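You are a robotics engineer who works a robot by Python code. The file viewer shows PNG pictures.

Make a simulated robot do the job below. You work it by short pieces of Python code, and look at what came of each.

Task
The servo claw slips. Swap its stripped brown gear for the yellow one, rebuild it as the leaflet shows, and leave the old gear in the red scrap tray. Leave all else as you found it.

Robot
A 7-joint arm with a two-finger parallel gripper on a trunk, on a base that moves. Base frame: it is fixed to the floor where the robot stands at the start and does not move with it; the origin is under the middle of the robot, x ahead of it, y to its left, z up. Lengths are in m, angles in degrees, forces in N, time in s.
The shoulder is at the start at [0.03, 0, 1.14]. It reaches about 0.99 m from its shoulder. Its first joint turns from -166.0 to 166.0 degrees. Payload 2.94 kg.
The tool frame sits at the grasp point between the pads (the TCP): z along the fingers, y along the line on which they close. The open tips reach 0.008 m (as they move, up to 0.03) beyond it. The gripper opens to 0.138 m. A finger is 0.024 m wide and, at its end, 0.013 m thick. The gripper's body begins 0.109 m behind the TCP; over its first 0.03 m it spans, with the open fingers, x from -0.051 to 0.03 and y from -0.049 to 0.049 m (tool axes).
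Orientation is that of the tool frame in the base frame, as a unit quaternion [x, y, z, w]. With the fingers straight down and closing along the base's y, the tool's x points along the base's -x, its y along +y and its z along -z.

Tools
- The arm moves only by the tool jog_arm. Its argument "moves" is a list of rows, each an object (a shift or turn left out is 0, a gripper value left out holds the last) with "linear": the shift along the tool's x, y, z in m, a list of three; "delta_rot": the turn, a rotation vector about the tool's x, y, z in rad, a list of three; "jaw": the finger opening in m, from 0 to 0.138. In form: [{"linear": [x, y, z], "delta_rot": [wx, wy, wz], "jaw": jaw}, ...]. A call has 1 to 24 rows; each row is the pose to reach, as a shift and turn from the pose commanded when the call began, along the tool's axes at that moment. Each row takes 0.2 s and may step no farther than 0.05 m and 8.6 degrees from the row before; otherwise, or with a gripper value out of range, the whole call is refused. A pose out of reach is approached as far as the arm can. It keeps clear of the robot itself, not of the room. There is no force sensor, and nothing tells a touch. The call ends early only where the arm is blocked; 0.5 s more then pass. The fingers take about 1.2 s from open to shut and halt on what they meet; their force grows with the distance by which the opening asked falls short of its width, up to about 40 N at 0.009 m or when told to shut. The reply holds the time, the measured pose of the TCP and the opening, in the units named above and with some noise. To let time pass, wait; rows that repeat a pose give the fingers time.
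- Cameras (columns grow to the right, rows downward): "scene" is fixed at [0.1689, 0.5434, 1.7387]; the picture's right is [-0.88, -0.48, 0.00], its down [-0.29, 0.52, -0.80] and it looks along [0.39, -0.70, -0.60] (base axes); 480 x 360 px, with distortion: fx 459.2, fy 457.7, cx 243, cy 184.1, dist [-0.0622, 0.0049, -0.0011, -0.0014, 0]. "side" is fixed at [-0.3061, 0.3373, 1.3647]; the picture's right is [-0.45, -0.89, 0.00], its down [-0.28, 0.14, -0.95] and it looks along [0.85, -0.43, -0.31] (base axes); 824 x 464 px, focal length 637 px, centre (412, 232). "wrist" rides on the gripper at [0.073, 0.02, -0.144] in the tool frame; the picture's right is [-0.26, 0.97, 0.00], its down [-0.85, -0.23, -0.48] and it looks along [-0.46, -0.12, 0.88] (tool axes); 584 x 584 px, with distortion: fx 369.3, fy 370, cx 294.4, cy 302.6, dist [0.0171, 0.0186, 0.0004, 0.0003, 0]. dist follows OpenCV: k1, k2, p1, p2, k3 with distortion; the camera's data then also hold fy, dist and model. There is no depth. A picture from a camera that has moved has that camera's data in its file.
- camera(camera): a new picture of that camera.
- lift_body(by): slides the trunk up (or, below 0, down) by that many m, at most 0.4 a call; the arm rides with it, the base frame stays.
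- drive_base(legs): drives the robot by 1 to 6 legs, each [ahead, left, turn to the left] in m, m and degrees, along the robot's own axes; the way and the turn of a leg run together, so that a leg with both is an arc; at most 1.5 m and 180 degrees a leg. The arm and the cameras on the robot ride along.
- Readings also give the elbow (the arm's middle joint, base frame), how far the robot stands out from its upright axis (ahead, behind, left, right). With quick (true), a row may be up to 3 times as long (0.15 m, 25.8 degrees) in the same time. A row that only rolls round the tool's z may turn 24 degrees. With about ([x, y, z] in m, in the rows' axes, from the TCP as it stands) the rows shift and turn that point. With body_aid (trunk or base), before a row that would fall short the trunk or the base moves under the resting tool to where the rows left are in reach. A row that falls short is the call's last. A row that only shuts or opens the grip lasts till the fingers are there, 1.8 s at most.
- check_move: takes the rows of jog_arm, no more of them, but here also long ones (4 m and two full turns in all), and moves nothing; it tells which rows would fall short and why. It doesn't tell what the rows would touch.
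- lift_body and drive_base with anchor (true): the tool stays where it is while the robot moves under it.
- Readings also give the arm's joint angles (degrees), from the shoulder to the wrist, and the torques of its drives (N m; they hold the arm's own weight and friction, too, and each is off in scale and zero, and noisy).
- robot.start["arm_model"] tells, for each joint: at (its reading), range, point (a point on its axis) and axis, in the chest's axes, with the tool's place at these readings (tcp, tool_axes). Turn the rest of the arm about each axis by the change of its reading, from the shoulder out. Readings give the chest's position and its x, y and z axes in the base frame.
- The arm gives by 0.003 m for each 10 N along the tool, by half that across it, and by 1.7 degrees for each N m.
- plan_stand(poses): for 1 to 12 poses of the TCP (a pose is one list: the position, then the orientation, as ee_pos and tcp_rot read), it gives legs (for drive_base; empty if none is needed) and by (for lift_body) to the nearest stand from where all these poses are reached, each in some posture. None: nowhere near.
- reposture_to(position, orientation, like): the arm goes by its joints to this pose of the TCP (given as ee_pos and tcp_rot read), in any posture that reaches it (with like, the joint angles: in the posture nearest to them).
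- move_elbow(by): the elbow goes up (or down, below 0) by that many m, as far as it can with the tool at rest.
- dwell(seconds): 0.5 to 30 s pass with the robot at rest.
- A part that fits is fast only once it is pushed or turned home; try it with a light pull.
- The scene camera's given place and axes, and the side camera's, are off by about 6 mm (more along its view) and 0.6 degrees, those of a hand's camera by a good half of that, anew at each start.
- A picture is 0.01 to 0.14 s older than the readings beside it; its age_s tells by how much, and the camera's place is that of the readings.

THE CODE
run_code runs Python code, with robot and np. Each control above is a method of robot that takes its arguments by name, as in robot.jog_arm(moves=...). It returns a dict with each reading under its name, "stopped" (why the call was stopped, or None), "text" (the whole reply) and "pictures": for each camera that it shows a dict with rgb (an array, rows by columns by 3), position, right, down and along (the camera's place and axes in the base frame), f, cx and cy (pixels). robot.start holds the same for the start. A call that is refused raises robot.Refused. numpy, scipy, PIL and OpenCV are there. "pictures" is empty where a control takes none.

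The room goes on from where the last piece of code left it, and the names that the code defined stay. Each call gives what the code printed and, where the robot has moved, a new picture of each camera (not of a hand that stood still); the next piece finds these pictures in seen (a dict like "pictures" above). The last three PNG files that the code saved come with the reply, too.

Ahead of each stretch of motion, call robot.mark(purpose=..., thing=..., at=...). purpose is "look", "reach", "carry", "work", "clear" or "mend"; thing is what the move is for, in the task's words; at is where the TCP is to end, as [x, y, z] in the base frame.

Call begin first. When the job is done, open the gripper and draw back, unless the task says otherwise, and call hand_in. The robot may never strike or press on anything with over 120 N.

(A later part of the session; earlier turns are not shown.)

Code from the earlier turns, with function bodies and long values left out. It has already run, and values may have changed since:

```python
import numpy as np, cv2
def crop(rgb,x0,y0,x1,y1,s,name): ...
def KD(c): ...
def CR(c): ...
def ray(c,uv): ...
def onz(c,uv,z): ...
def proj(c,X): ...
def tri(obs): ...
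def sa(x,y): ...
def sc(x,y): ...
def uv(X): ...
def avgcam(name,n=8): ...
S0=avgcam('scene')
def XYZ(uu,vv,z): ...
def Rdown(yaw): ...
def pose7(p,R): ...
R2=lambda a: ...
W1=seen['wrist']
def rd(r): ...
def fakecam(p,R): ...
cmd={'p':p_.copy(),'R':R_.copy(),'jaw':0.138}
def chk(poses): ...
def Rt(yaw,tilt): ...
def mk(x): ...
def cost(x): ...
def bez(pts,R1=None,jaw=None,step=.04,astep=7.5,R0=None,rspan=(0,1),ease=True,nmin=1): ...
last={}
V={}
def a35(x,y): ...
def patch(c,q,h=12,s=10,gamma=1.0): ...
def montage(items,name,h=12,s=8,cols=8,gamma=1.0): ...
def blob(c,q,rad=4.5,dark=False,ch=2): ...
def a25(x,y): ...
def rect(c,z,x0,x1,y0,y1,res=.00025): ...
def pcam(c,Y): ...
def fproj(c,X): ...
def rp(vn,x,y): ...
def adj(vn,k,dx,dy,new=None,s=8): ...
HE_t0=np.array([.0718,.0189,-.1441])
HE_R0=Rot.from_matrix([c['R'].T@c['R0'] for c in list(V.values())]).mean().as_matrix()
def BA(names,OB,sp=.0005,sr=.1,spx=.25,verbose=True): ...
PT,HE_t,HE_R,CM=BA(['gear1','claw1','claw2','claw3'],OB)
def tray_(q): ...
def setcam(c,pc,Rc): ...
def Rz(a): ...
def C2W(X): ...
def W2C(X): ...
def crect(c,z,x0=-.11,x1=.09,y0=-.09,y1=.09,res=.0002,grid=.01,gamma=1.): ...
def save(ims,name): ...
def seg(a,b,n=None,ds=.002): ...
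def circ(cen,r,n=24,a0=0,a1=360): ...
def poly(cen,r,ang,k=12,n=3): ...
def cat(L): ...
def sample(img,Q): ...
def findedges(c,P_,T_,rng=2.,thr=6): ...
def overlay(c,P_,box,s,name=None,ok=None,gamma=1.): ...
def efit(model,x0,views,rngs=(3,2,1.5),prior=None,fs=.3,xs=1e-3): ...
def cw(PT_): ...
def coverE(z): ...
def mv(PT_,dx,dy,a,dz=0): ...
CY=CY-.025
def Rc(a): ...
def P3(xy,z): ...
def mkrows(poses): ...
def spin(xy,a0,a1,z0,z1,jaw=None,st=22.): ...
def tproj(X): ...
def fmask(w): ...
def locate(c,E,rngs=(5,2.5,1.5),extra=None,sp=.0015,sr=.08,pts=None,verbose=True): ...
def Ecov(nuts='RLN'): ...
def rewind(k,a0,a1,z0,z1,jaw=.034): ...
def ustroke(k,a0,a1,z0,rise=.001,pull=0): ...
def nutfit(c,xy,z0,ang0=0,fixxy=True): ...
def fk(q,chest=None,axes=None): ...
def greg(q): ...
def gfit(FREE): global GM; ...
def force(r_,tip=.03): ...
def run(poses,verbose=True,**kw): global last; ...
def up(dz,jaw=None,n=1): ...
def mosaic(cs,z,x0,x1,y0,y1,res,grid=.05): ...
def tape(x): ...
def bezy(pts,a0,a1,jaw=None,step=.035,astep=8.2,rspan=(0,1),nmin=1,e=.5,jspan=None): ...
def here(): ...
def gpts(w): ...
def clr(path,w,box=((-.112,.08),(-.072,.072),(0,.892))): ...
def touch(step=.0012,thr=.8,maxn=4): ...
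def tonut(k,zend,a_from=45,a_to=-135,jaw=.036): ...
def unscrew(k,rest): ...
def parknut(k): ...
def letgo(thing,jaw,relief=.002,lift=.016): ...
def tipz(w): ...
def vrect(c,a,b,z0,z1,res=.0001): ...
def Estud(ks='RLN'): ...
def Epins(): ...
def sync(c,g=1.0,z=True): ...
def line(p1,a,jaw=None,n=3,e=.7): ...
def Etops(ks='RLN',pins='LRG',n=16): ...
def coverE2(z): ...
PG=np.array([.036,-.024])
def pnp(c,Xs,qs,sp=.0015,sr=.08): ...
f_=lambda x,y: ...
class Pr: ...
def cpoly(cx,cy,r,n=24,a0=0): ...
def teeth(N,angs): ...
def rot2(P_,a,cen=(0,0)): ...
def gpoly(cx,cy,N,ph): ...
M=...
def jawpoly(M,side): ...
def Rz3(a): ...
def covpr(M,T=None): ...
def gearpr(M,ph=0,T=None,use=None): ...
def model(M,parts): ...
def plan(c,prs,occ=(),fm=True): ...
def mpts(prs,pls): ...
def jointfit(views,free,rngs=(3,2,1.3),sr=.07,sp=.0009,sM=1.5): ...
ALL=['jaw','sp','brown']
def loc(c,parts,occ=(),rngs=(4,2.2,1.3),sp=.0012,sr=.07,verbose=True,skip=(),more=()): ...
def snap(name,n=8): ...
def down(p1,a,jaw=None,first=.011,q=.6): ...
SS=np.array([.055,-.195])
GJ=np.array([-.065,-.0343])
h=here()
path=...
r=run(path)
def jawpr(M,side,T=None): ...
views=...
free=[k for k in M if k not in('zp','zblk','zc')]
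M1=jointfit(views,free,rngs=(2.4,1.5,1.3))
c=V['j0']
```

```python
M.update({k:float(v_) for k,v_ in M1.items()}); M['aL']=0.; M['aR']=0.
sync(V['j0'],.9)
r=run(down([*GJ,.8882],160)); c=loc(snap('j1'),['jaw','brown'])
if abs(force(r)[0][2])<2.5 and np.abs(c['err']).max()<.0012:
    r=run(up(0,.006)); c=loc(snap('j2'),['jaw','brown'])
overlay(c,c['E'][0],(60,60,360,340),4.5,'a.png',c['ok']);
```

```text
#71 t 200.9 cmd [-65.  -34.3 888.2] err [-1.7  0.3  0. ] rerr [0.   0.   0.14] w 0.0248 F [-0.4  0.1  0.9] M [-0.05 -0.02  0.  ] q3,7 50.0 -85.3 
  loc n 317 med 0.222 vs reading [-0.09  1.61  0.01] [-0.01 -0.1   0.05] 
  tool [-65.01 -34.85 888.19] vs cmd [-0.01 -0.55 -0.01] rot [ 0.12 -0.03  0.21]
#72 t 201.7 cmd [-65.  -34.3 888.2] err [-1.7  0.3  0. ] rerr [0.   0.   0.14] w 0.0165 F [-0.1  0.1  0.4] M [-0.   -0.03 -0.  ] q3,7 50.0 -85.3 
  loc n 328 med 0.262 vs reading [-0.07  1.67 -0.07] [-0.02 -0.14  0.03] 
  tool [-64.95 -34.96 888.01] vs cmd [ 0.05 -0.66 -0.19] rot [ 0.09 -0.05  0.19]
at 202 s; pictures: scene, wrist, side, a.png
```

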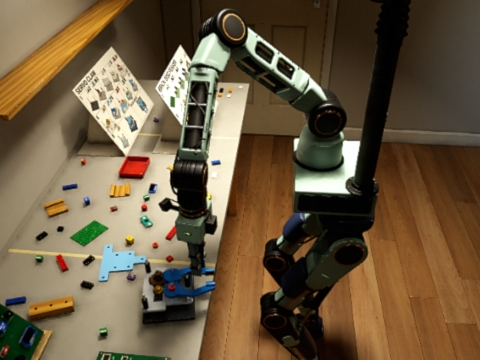

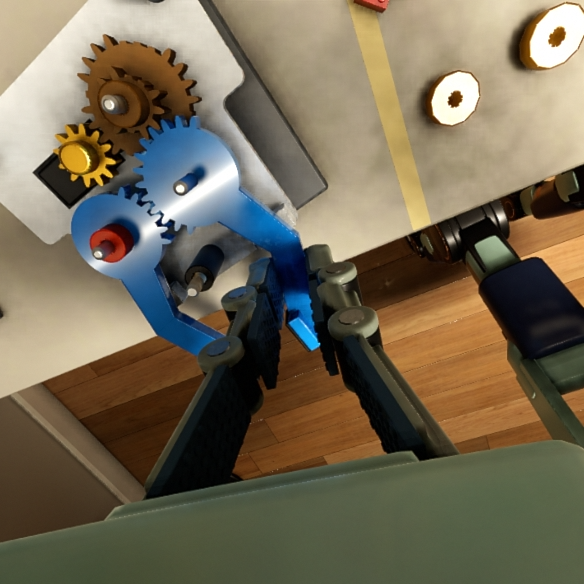

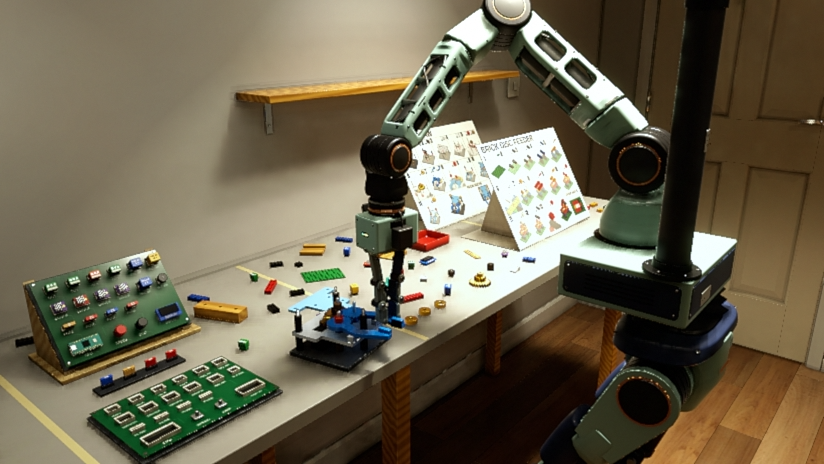

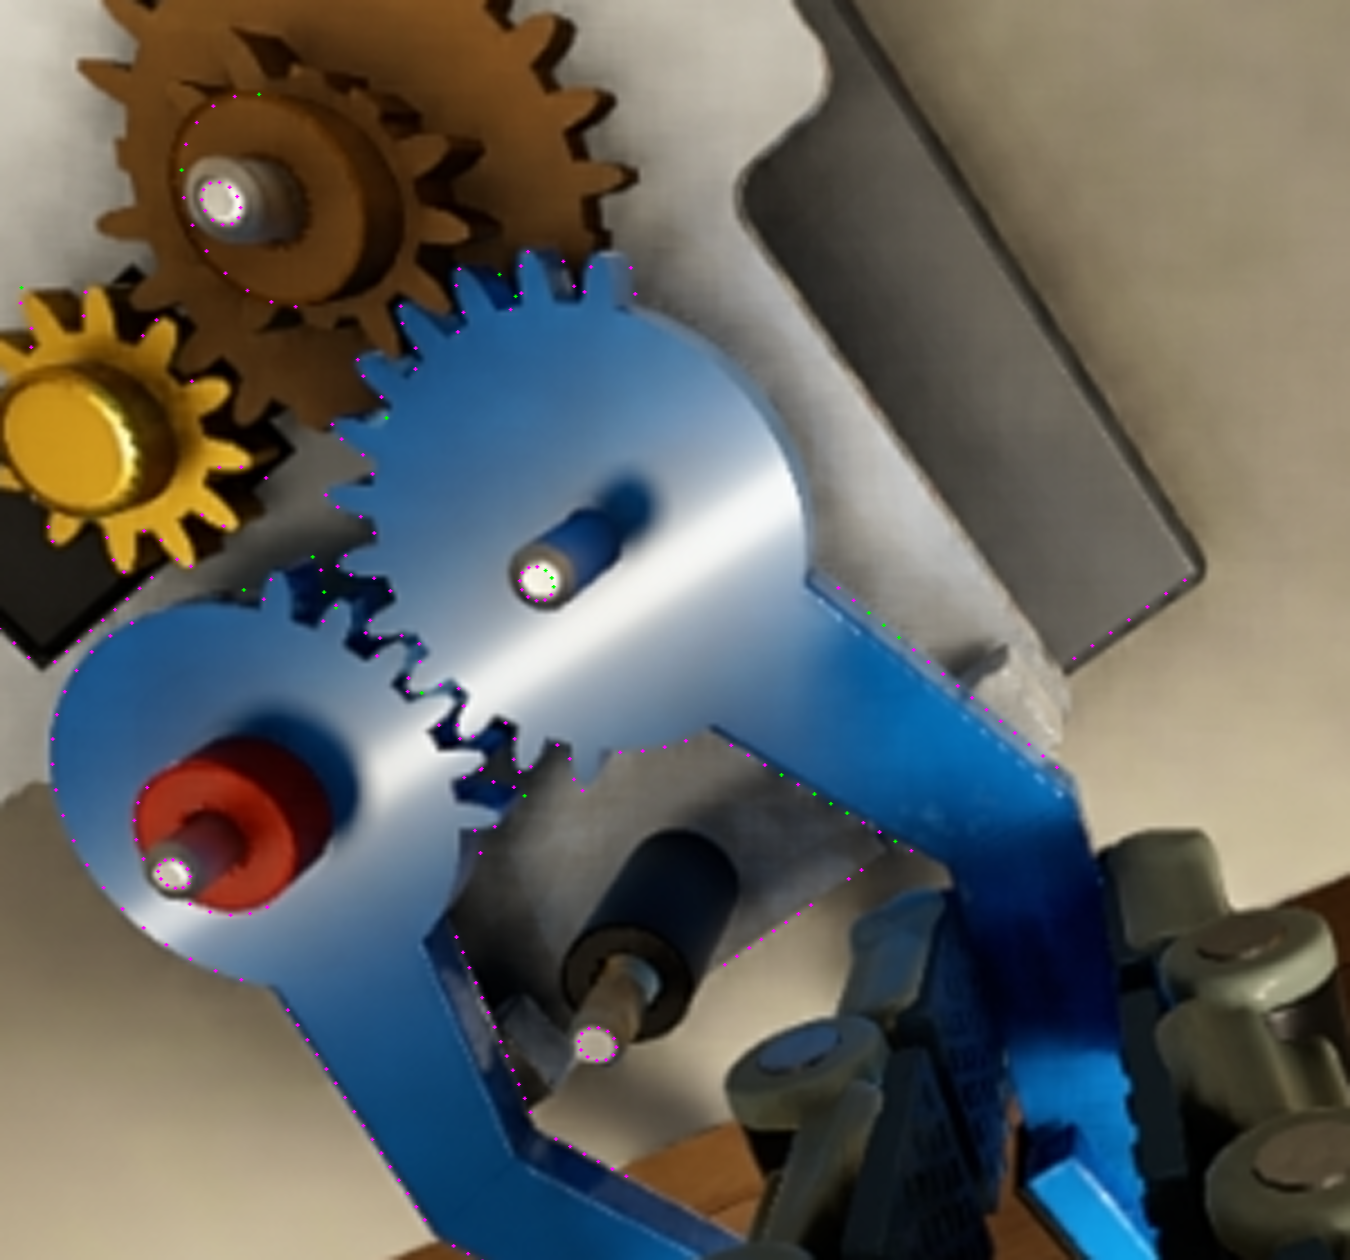

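```python
JS=np.array([.142,.002])
robot.mark(purpose='carry',thing='right blue jaw',at=[float(a) for a in P3(JS,.831)])
r=run(up(.012,n=5)); c=snap('j3')
def blend(a,b,box,s):
    A=overlay(a,None,box,s).mean(2);B=overlay(b,None,box,s).mean(2); return np.stack([A,B,B],2).astype(np.uint8)
save([overlay(c,None,(60,80,340,340),3),blend(V['j2'],c,(60,80,340,340),3)],'a.png')
```

```text
#73 t 203.2 cmd [-65.  -34.3 900.2] err [-0.   0.3 -0.2] rerr [0.   0.   0.14] w 0.0165 F [-0.2 -0.   0.9] M [-0.03  0.05  0.08] q3,7 51.2 -86.4
at 203 s; pictures: scene, wrist, side, a.png
```

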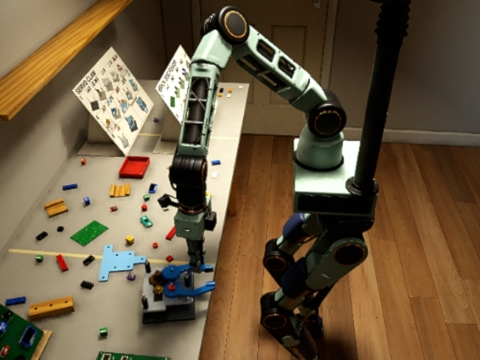

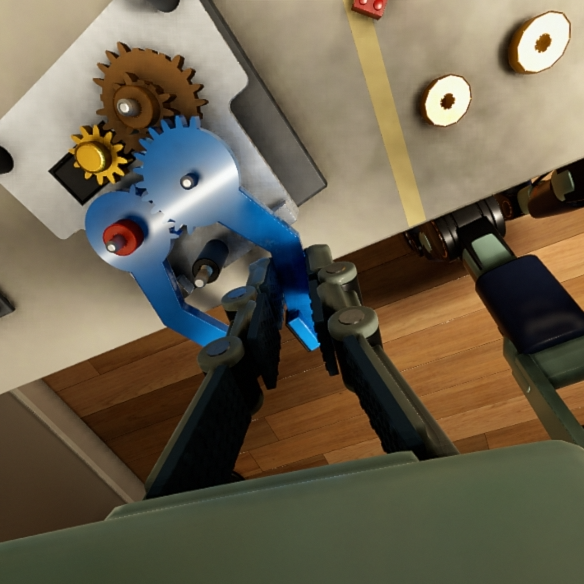

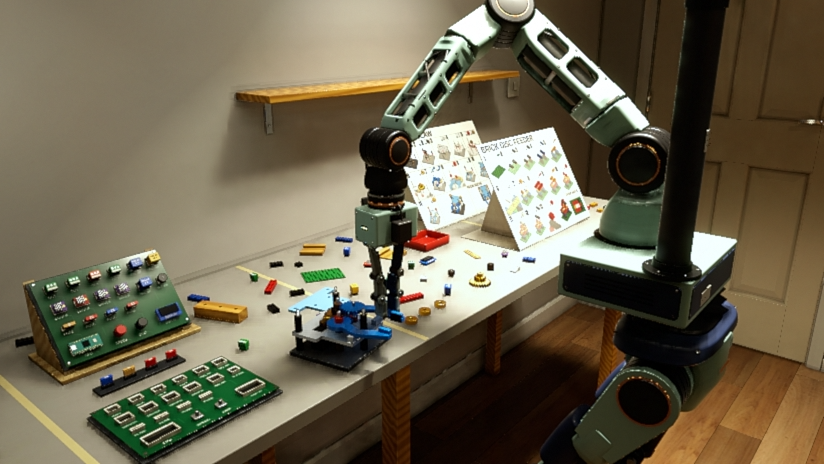

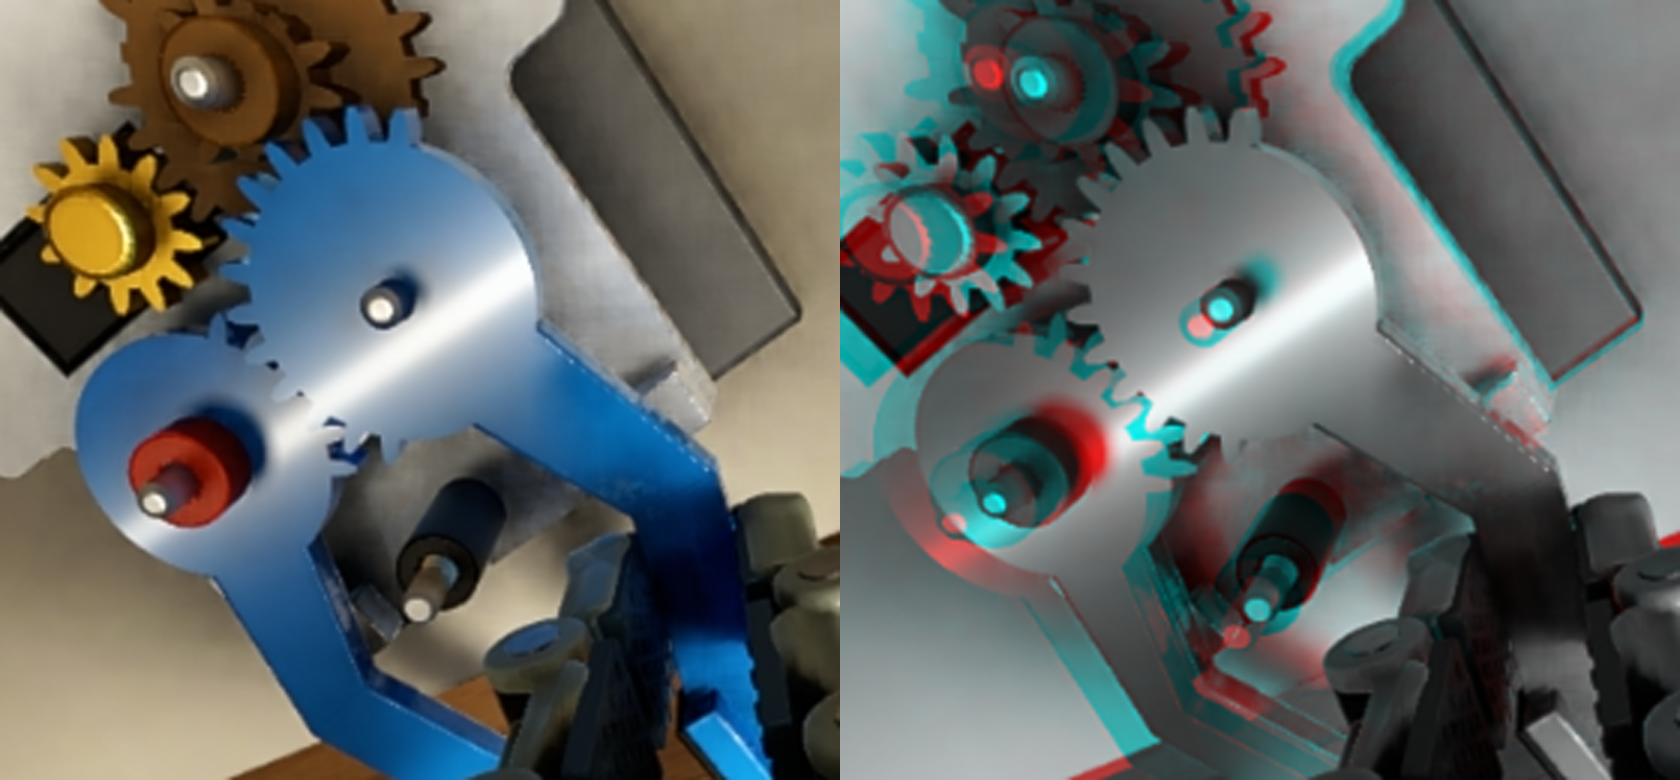

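```python
r=run(up(.020,n=4)); c=snap('j4')
assert abs(force(r)[0][2])<4
h=here()
path=bezy([h,h+[0,0,.04],[-.02,-.025,.96],[.17,.005,.99],[*JS,.95],[*JS,.90],[*JS,.845]],160,160,step=.03)+[(P3(JS,z),Rc(160),None) for z in(.838,.834,.832,.8308)]
jp=np.c_[(jawpoly(M,'R')[0]+[0,-24])/1000-GJ,np.full(len(jawpoly(M,'R')[0]),-.0373)]
for p,R,j in path:
    X=W2C(p)+np.vstack([jp,gpts(.016)@Rc(160-CY).T]); print(int(1000*np.linalg.norm(np.maximum(0,np.maximum(np.array([-.105,-.072,0])-X,X-np.array([.077,.072,.8845]))),axis=1).min()),end=' ')
print(len(path),robot.check_move(moves=mkrows(path))['text'])
r=run(path)
if force(r)[0][2]<1.2: print(touch(.001,thr=1.2,maxn=3))
c=snap('j5'); ZJS=cmd['p'][2]
save([overlay(V['j4'],None,(60,80,340,340),3),blend(V['j4'],c,(60,80,340,340),3)],'a.png')
```

```text
#74 t 204.4 cmd [-65.  -34.3 920.2] err [-0.8 -0.2  0.9] rerr [0.   0.   0.14] w 0.0165 F [ 0.1  0.3 -0.8] M [-0.   -0.03 -0.02] q3,7 53.1 -87.7 
11 23 30 35 39 40 39 34 24 23 27 27 27 27 27 27 27 27 18 every row is in reach
#75 t 208.5 cmd [142.    2.  830.8] err [-0.9  0.7  0.1] rerr [0.   0.   0.14] w 0.0165 F [-0.1 -0.1 -0.4] M [0.06 0.03 0.08] q3,7 46.1 -110.0 
#76 t 208.7 cmd [142.    2.  829.8] err [-1.   0.7  1.3] rerr [0.   0.   0.14] w 0.0165 F [ 0.4  0.  -0.6] M [ 0.02  0.06 -0.01] q3,7 46.1 -110.0 
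#77 t 209.1 cmd [142.    2.  828.8] err [-1.5  0.5  1.6] rerr [ 0.1  -0.05  0.14] w 0.0165 F [ 0.2  0.2 -0.5] M [-0.01 -0.03  0.02] q3,7 46.1 -110.0 
#78 t 209.4 cmd [142.    2.  827.8] err [-1.5  0.5  2.6] rerr [ 0.1  -0.05  0.14] w 0.0165 F [-0.4 -0.2  1.4] M [-0.04 -0.05 -0.03] q3,7 46.1 -110.0 
True
at 209 s; pictures: scene, wrist, side, a.png
```

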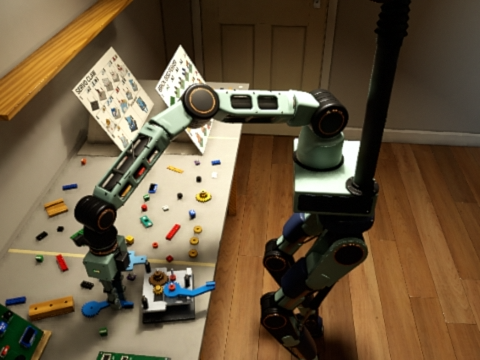

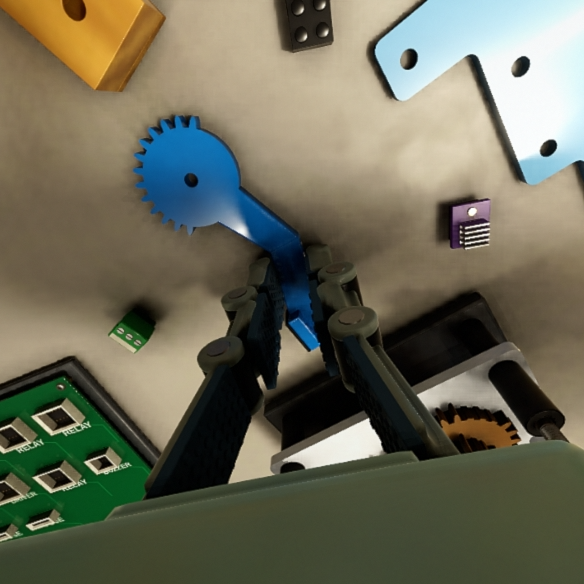

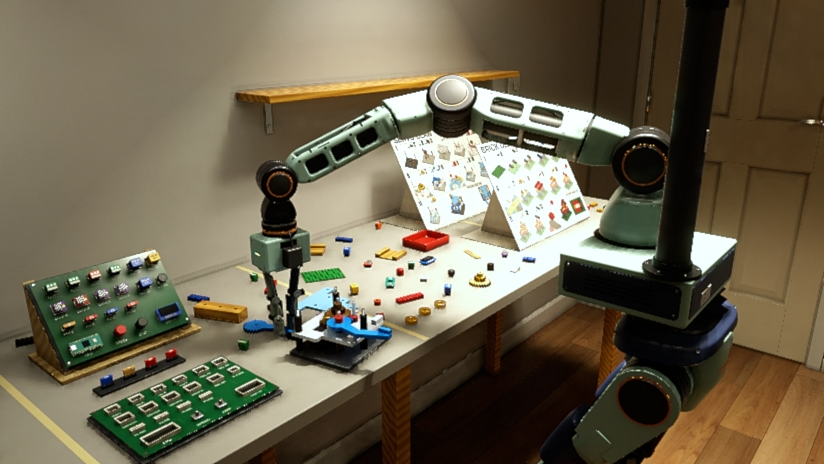

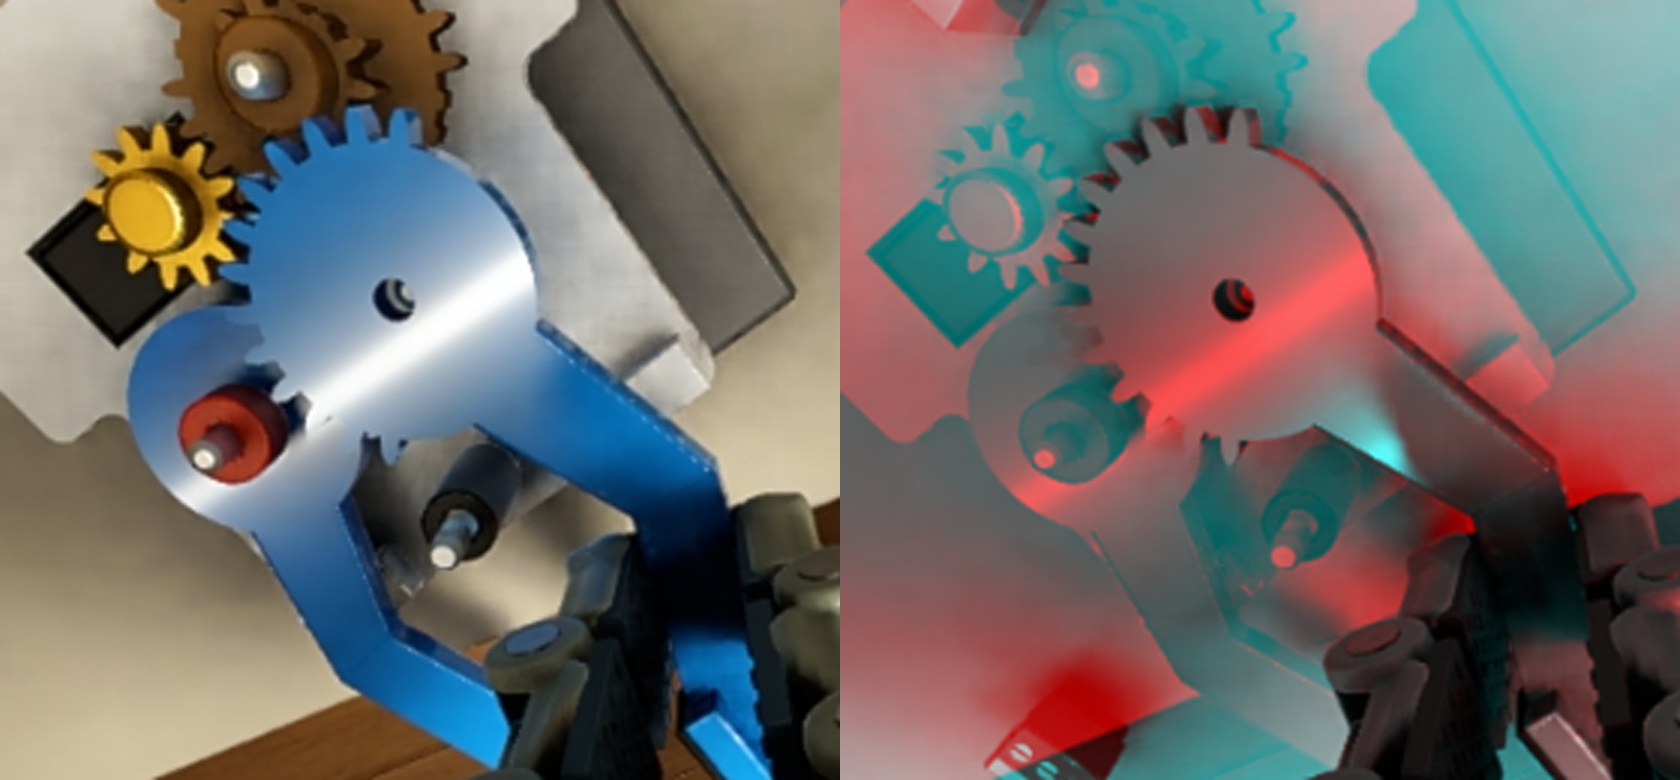

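```python
print(last['elbow'],uv(np.array(last['elbow'])))
def touch(step=.0012,thr=.8,maxn=4):
    for i in range(maxn):
        r=run(up(-step)*2)
        if force(r)[0][2]>thr: return True
    return False
letgo('right blue jaw',.026,0,.016)
h=here()
path=bezy([h,[h[0],h[1],.93],[h[0],h[1],.965],[*PG,.975],[*PG,.945],[*PG,.927]],160,150,.027)+[(P3(PG,z),Rc(150),None) for z in(.924,.9225,.922)]
print(len(path),clr(path,.027,box=((-.112,.077),(-.072,.072),(0,.884))))
robot.mark(purpose='reach',thing='stripped brown gear',at=[float(a) for a in P3(PG,.8965)])
r=run(path); c=loc(snap('b0'),['brown'])
overlay(c,c['E'][0],(60,150,460,450),3.5,'a.png',c['ok']);
```

```text
[0.7439, -0.2848, 1.222] [0.5654 0.5611 1.222 ]
#79 t 210.5 cmd [142.    2.  843.8] err [-2.1  0.6  1.9] rerr [ 0.1  -0.05  0.14] w 0.0265 F [ 0.2 -0.1 -0.6] M [-0.01 -0.04 -0.07] q3,7 46.5 -110.1 
11 [37 36 36 27 35 34 23  6  3  1  1]
#80 t 213.0 cmd [ 36. -24. 922.] err [-1.9 -0.5  0.1] rerr [ 0.33 -0.34  0.25] w 0.0265 F [0.1 0.1 0.8] M [-0.01  0.08  0.07] q3,7 49.3 -89.2 
  loc n 105 med 0.235 vs reading [ 1.13  0.59 -0.82] [ 0.   -0.02 -0.02] 
  tool [ 36.16 -25.14 921.63] vs cmd [ 0.16 -1.14 -0.37] rot [ 0.5  -0.24  0.31]
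at 213 s; pictures: scene, wrist, side, a.png
```

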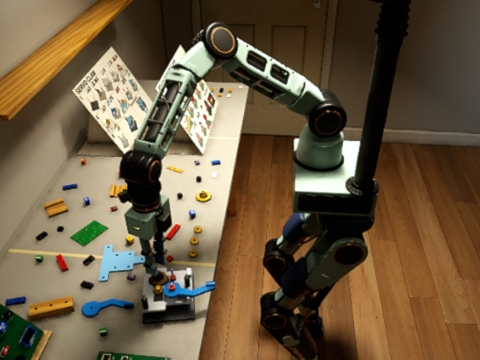

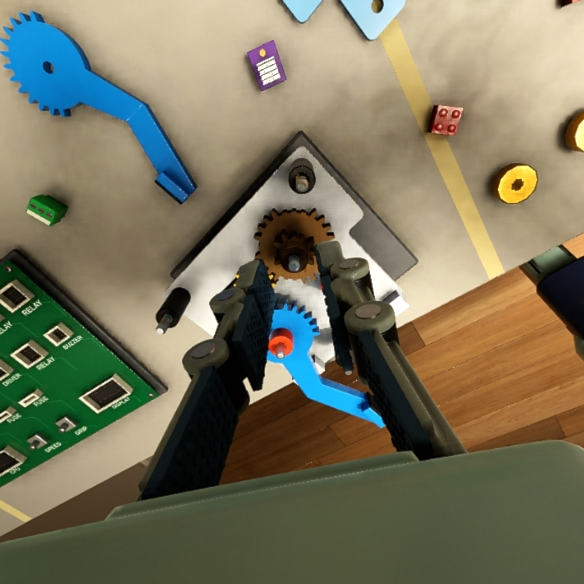

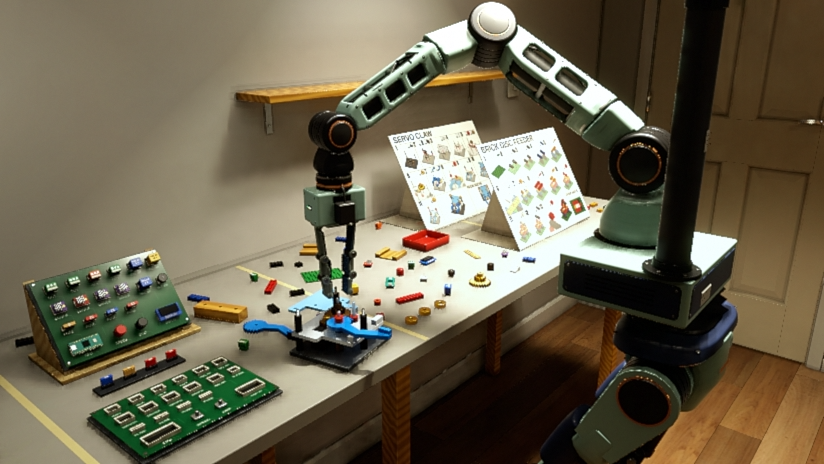

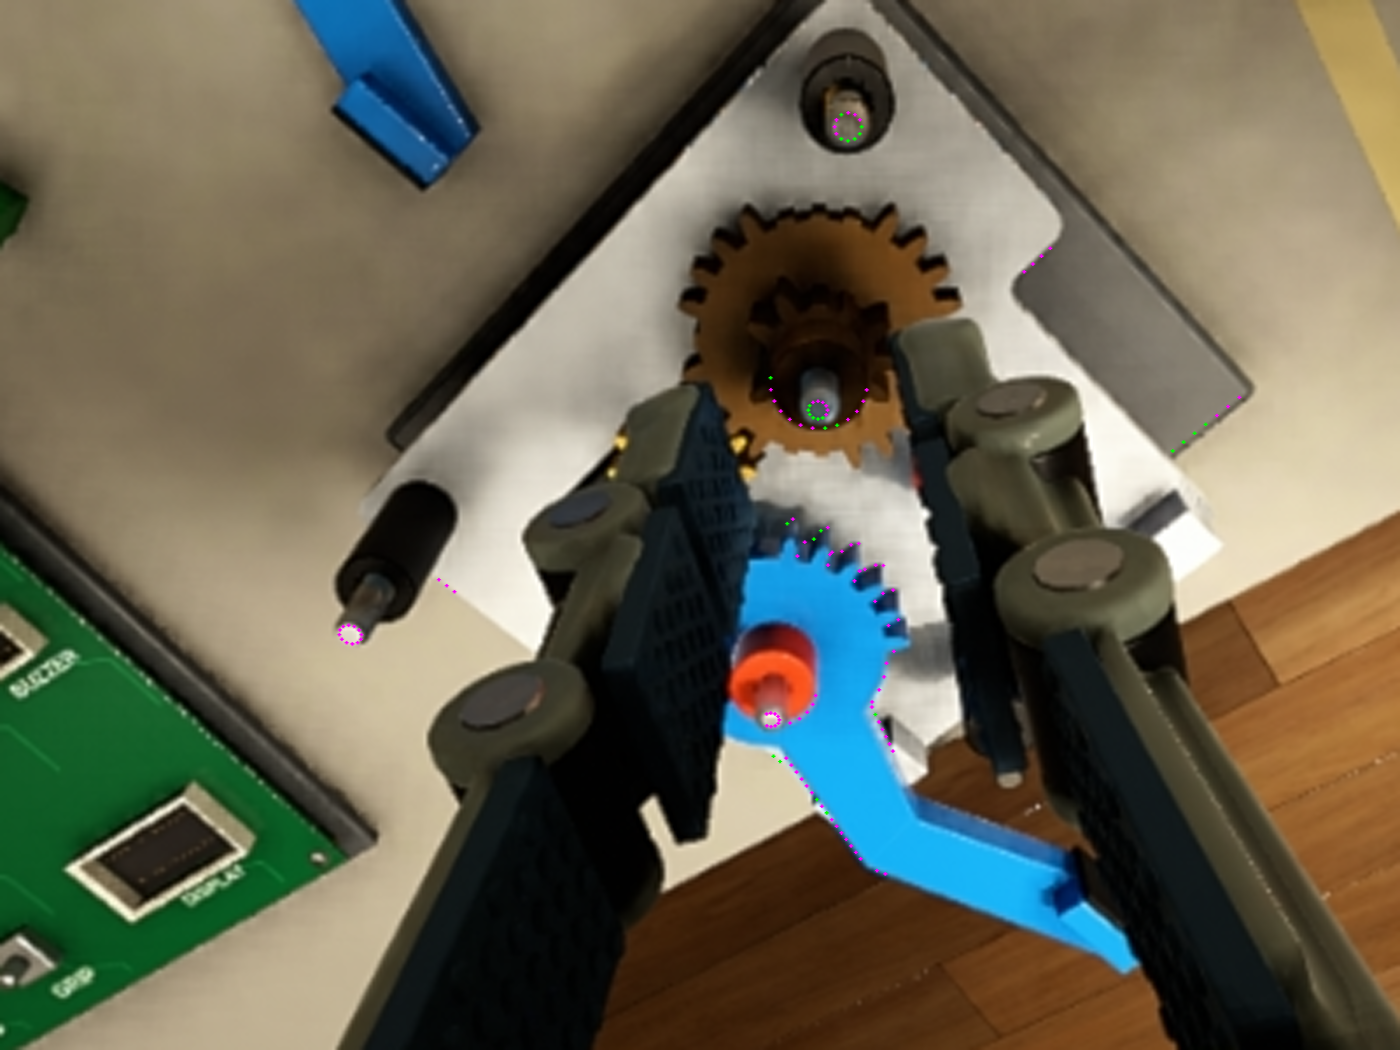

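```python
sync(c,.8)
r=run(down([*PG,.8968],150)); c=loc(snap('b1'),['brown'])
if abs(force(r)[0][2])<2.5 and np.abs(c['err']).max()<.0013:
    r=run(up(0,.006)); c=loc(snap('b2'),['brown'])
overlay(c,None,(200,170,400,340),6,'a.png');
```

```text
#81 t 214.4 cmd [ 36.  -24.  896.8] err [-0.1  0.8  0.4] rerr [ 0.33 -0.34  0.25] w 0.0265 F [-0.2 -0.3  0.4] M [ 0. -0.  0.] q3,7 47.5 -88.3 
  loc n 95 med 0.294 vs reading [0.68 0.98 1.69] [ 0.01  0.01 -0.01] 
  tool [ 36.68 -23.66 896.04] vs cmd [ 0.68  0.34 -0.76] rot [ 0.32 -0.25  0.33]
#82 t 215.2 cmd [ 36.  -24.  896.8] err [-0.3  1.3  0.6] rerr [ 0.39 -0.24 -0.2 ] w 0.0161 F [-0.2  0.6  0.9] M [-0.06 -0.   -0.  ] q3,7 47.5 -87.8 
  loc n 53 med 0.326 vs reading [ 0.58  0.24 -0.43] [ 0.   -0.02  0.02] 
  tool [ 36.81 -23.36 896.6 ] vs cmd [ 0.81  0.64 -0.2 ] rot [ 0.44 -0.22 -0.22]
at 215 s; pictures: scene, wrist, side, a.png
```

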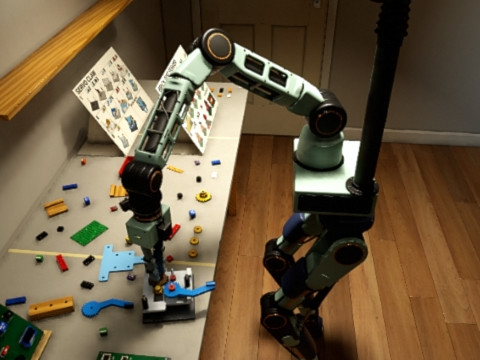

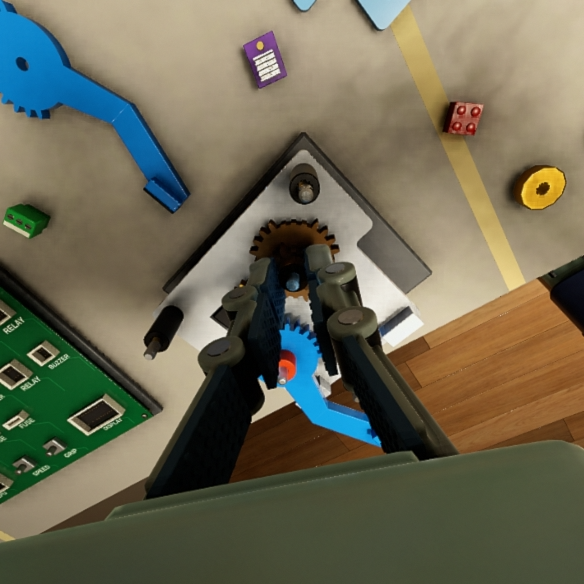

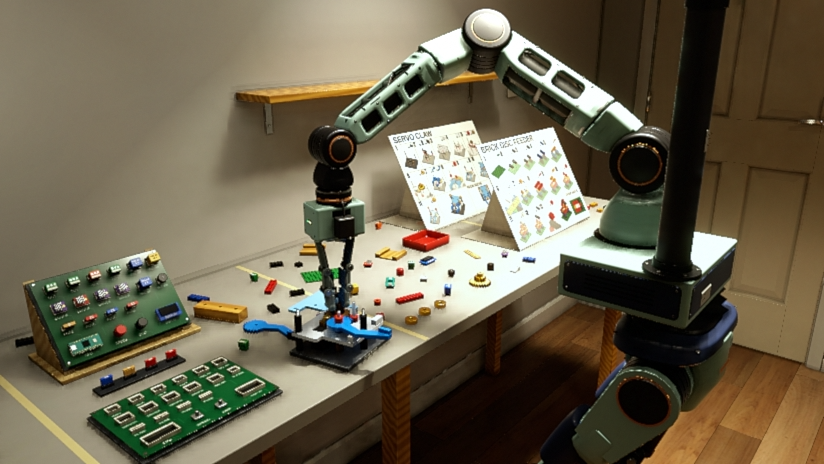

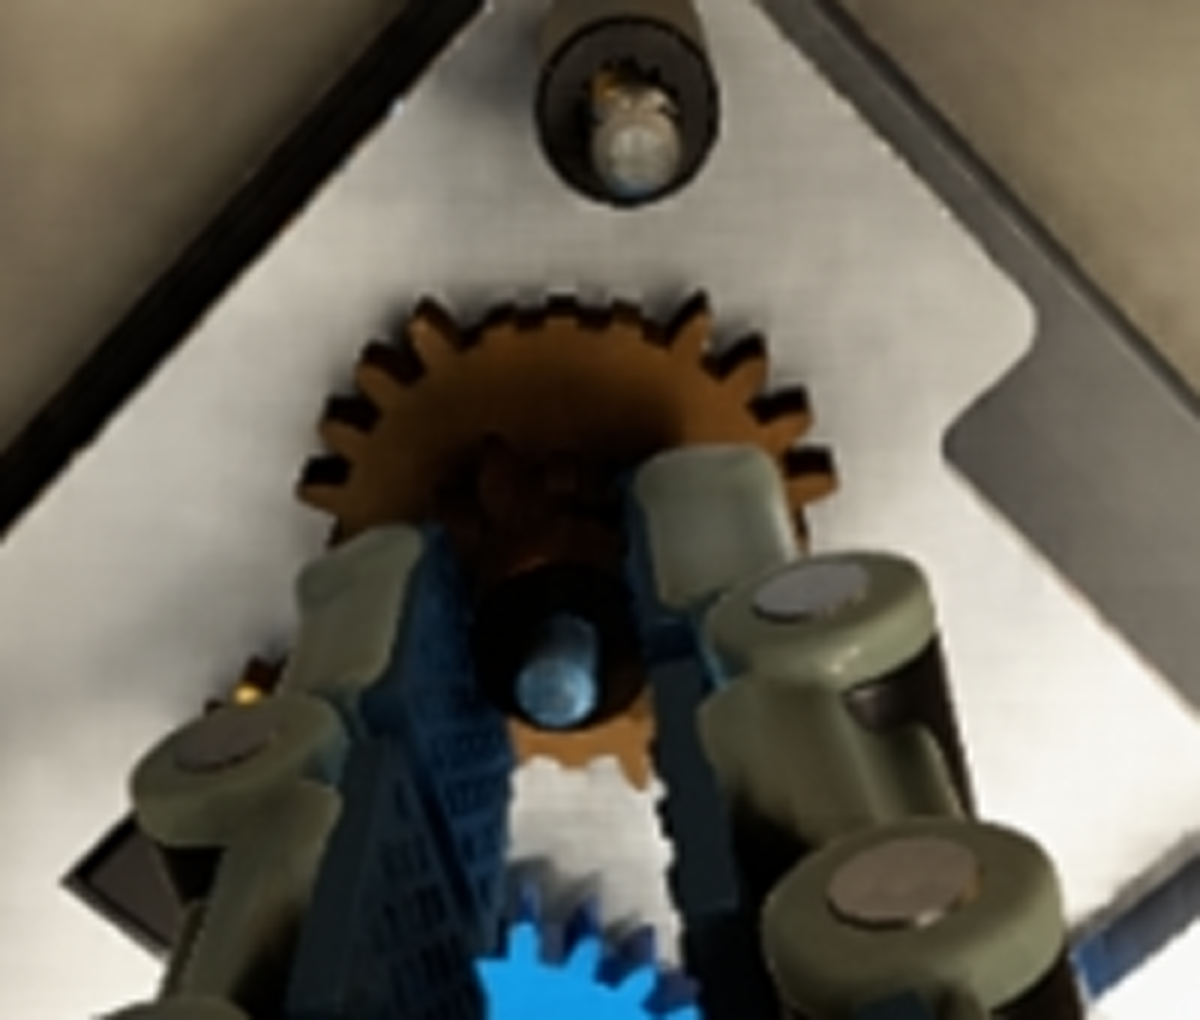

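```python
robot.mark(purpose='carry',thing='stripped brown gear',at=[1.16,-0.45,0.856])
r=run(up(.012,n=4)); assert abs(force(r)[0][2])<5
r=run(up(.036,n=5)); c=snap('b3')
W1c=dict(W1); R0=CR(W1)@HE_R0.T; p0=W1['position']-R0@HE_t0; setcam(W1c,p0+R0@HE_t,R0@HE_R)
save([mosaic([k],.815,.04,.28,-.74,-.48,.0005) for k in[V['gear1'],W1c,S0]],'a.png')
overlay(c,None,(150,150,450,400),4,'b.png');
```

```text
#83 t 216.4 cmd [ 36.  -24.  908.8] err [-2.1  1.3  0.6] rerr [ 0.29 -0.18 -0.09] w 0.0161 F [-0.1  0.   0.1] M [-0.01 -0.02  0.04] q3,7 48.2 -88.2 
#84 t 217.7 cmd [ 36.  -24.  944.8] err [-3.1  0.9  1.6] rerr [ 0.29 -0.18 -0.2 ] w 0.0161 F [ 0.   0.2 -1. ] M [-0.04 -0.04 -0.02] q3,7 50.2 -89.8
at 218 s; pictures: scene, wrist, side, a.png, b.png
```

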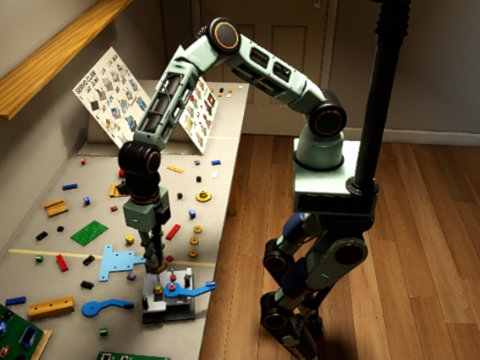

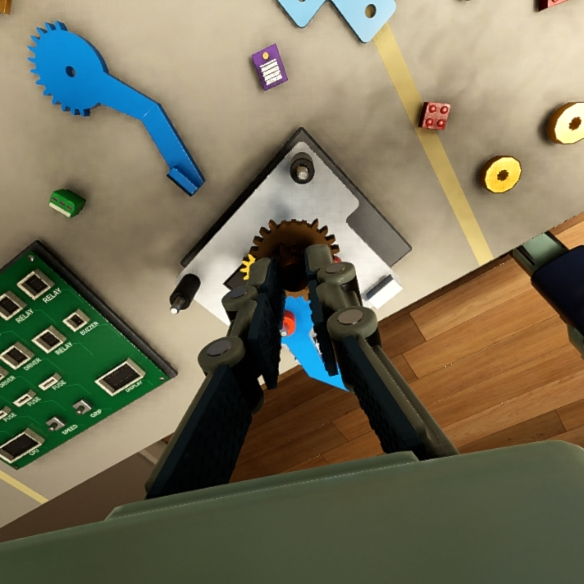

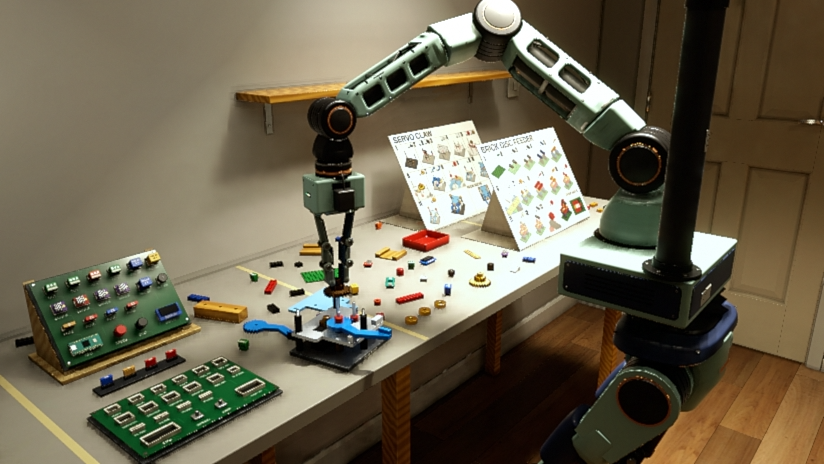

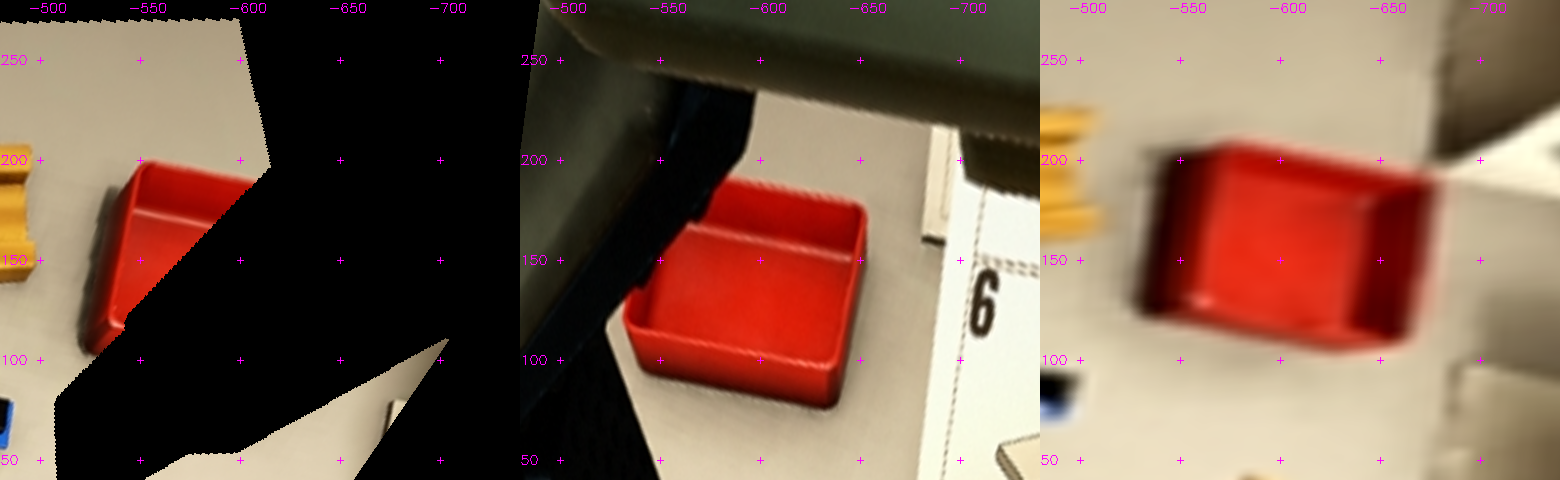

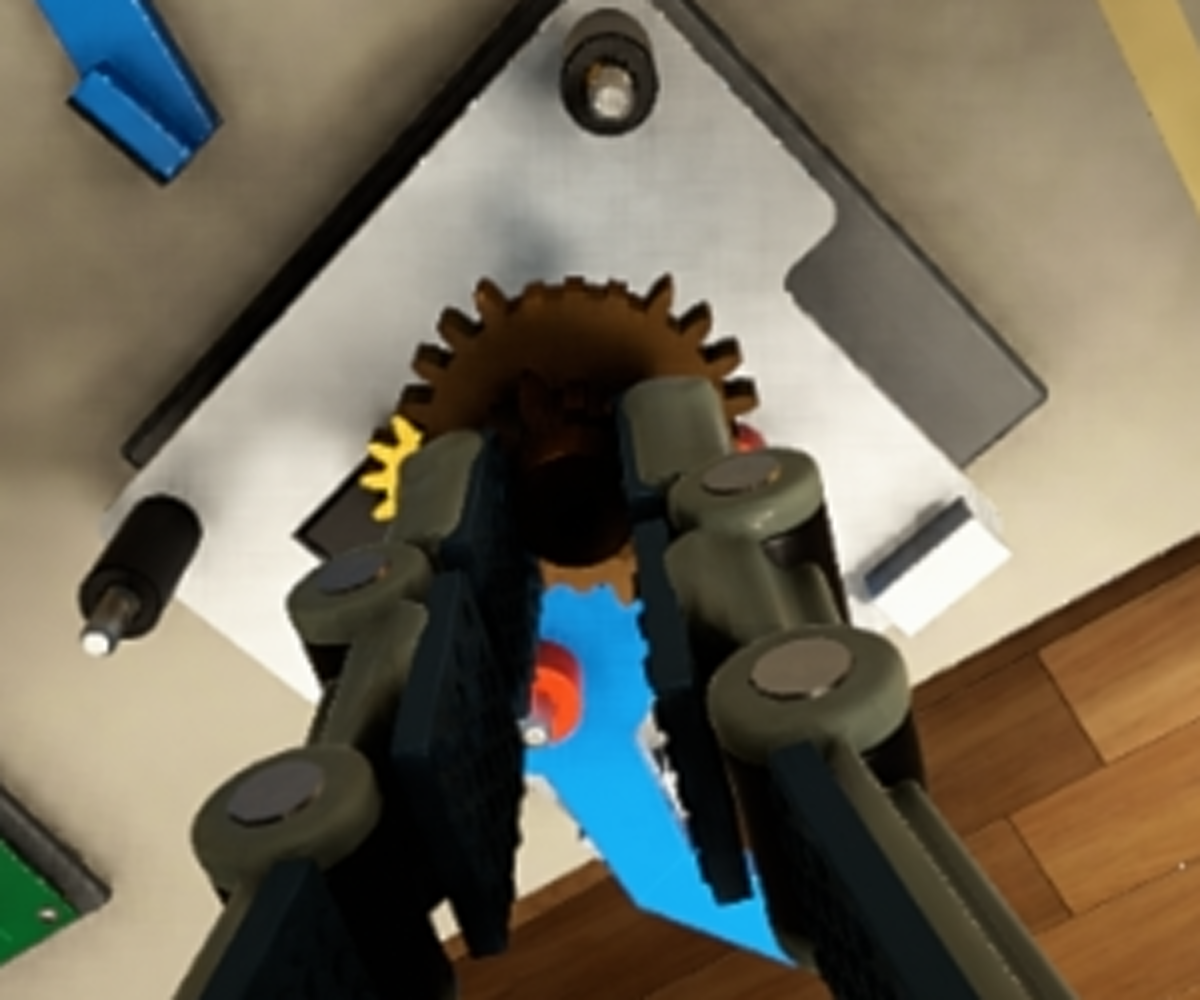

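```python
TS=np.array([.146,-.588]); h=here()
path=bezy([h,h+[0,-.02,.05],[.09,-.35,1.0],[TS[0],TS[1],.99],[*TS,.893]],150,0,step=.042,rspan=(0,.92))
print(len(path),robot.check_move(moves=mkrows(path))['text'])
for p,R,j in path[-8:]:
    X=np.array([uv(p+R@g) for g in gpts(.016)]); print(np.round(W2C(p),3),'max v',round(X[:,1].max(),3),'max u',round(X[:,0].max(),3))
robot.mark(purpose='carry',thing='stripped brown gear',at=[float(a) for a in P3(TS,.853)])
r=run(path); c=snap('t0')
def rawcam(c):
    c['pos0']=c['position'].copy(); c['R0']=CR(c); R0=c['R0']@HE_R0.T; p0=c['pos0']-R0@HE_t0+locate.off; setcam(c,p0+R0@HE_t,R0@HE_R); return c
rawcam(c)
E=cw(cat([circ((*TS,.797),.026,48),circ((*TS,.818),.026,48)]))
overlay(c,E[0],(120,120,470,420),3.5,'a.png');
```

```text
20 every row is in reach
[ 0.112 -0.431  0.978] max v 0.804 max u 0.87
[ 0.119 -0.466  0.972] max v 0.827 max u 0.885
[ 0.126 -0.498  0.965] max v 0.846 max u 0.897
[ 0.132 -0.528  0.956] max v 0.863 max u 0.907
[ 0.138 -0.553  0.944] max v 0.887 max u 0.914
[ 0.143 -0.573  0.928] max v 0.904 max u 0.918
[ 0.145 -0.585  0.91 ] max v 0.914 max u 0.921
[ 0.146 -0.588  0.893] max v 0.917 max u 0.922
#85 t 222.1 cmd [ 146. -588.  893.] err [-2.  -0.1  0.8] rerr [-0.07 -0.22  0.1 ] w 0.0161 F [-0.3  0.5 -0.8] M [-0.01 -0.05  0.04] q3,7 15.7 -17.5
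at 222 s; pictures: scene, wrist, side, a.png
```

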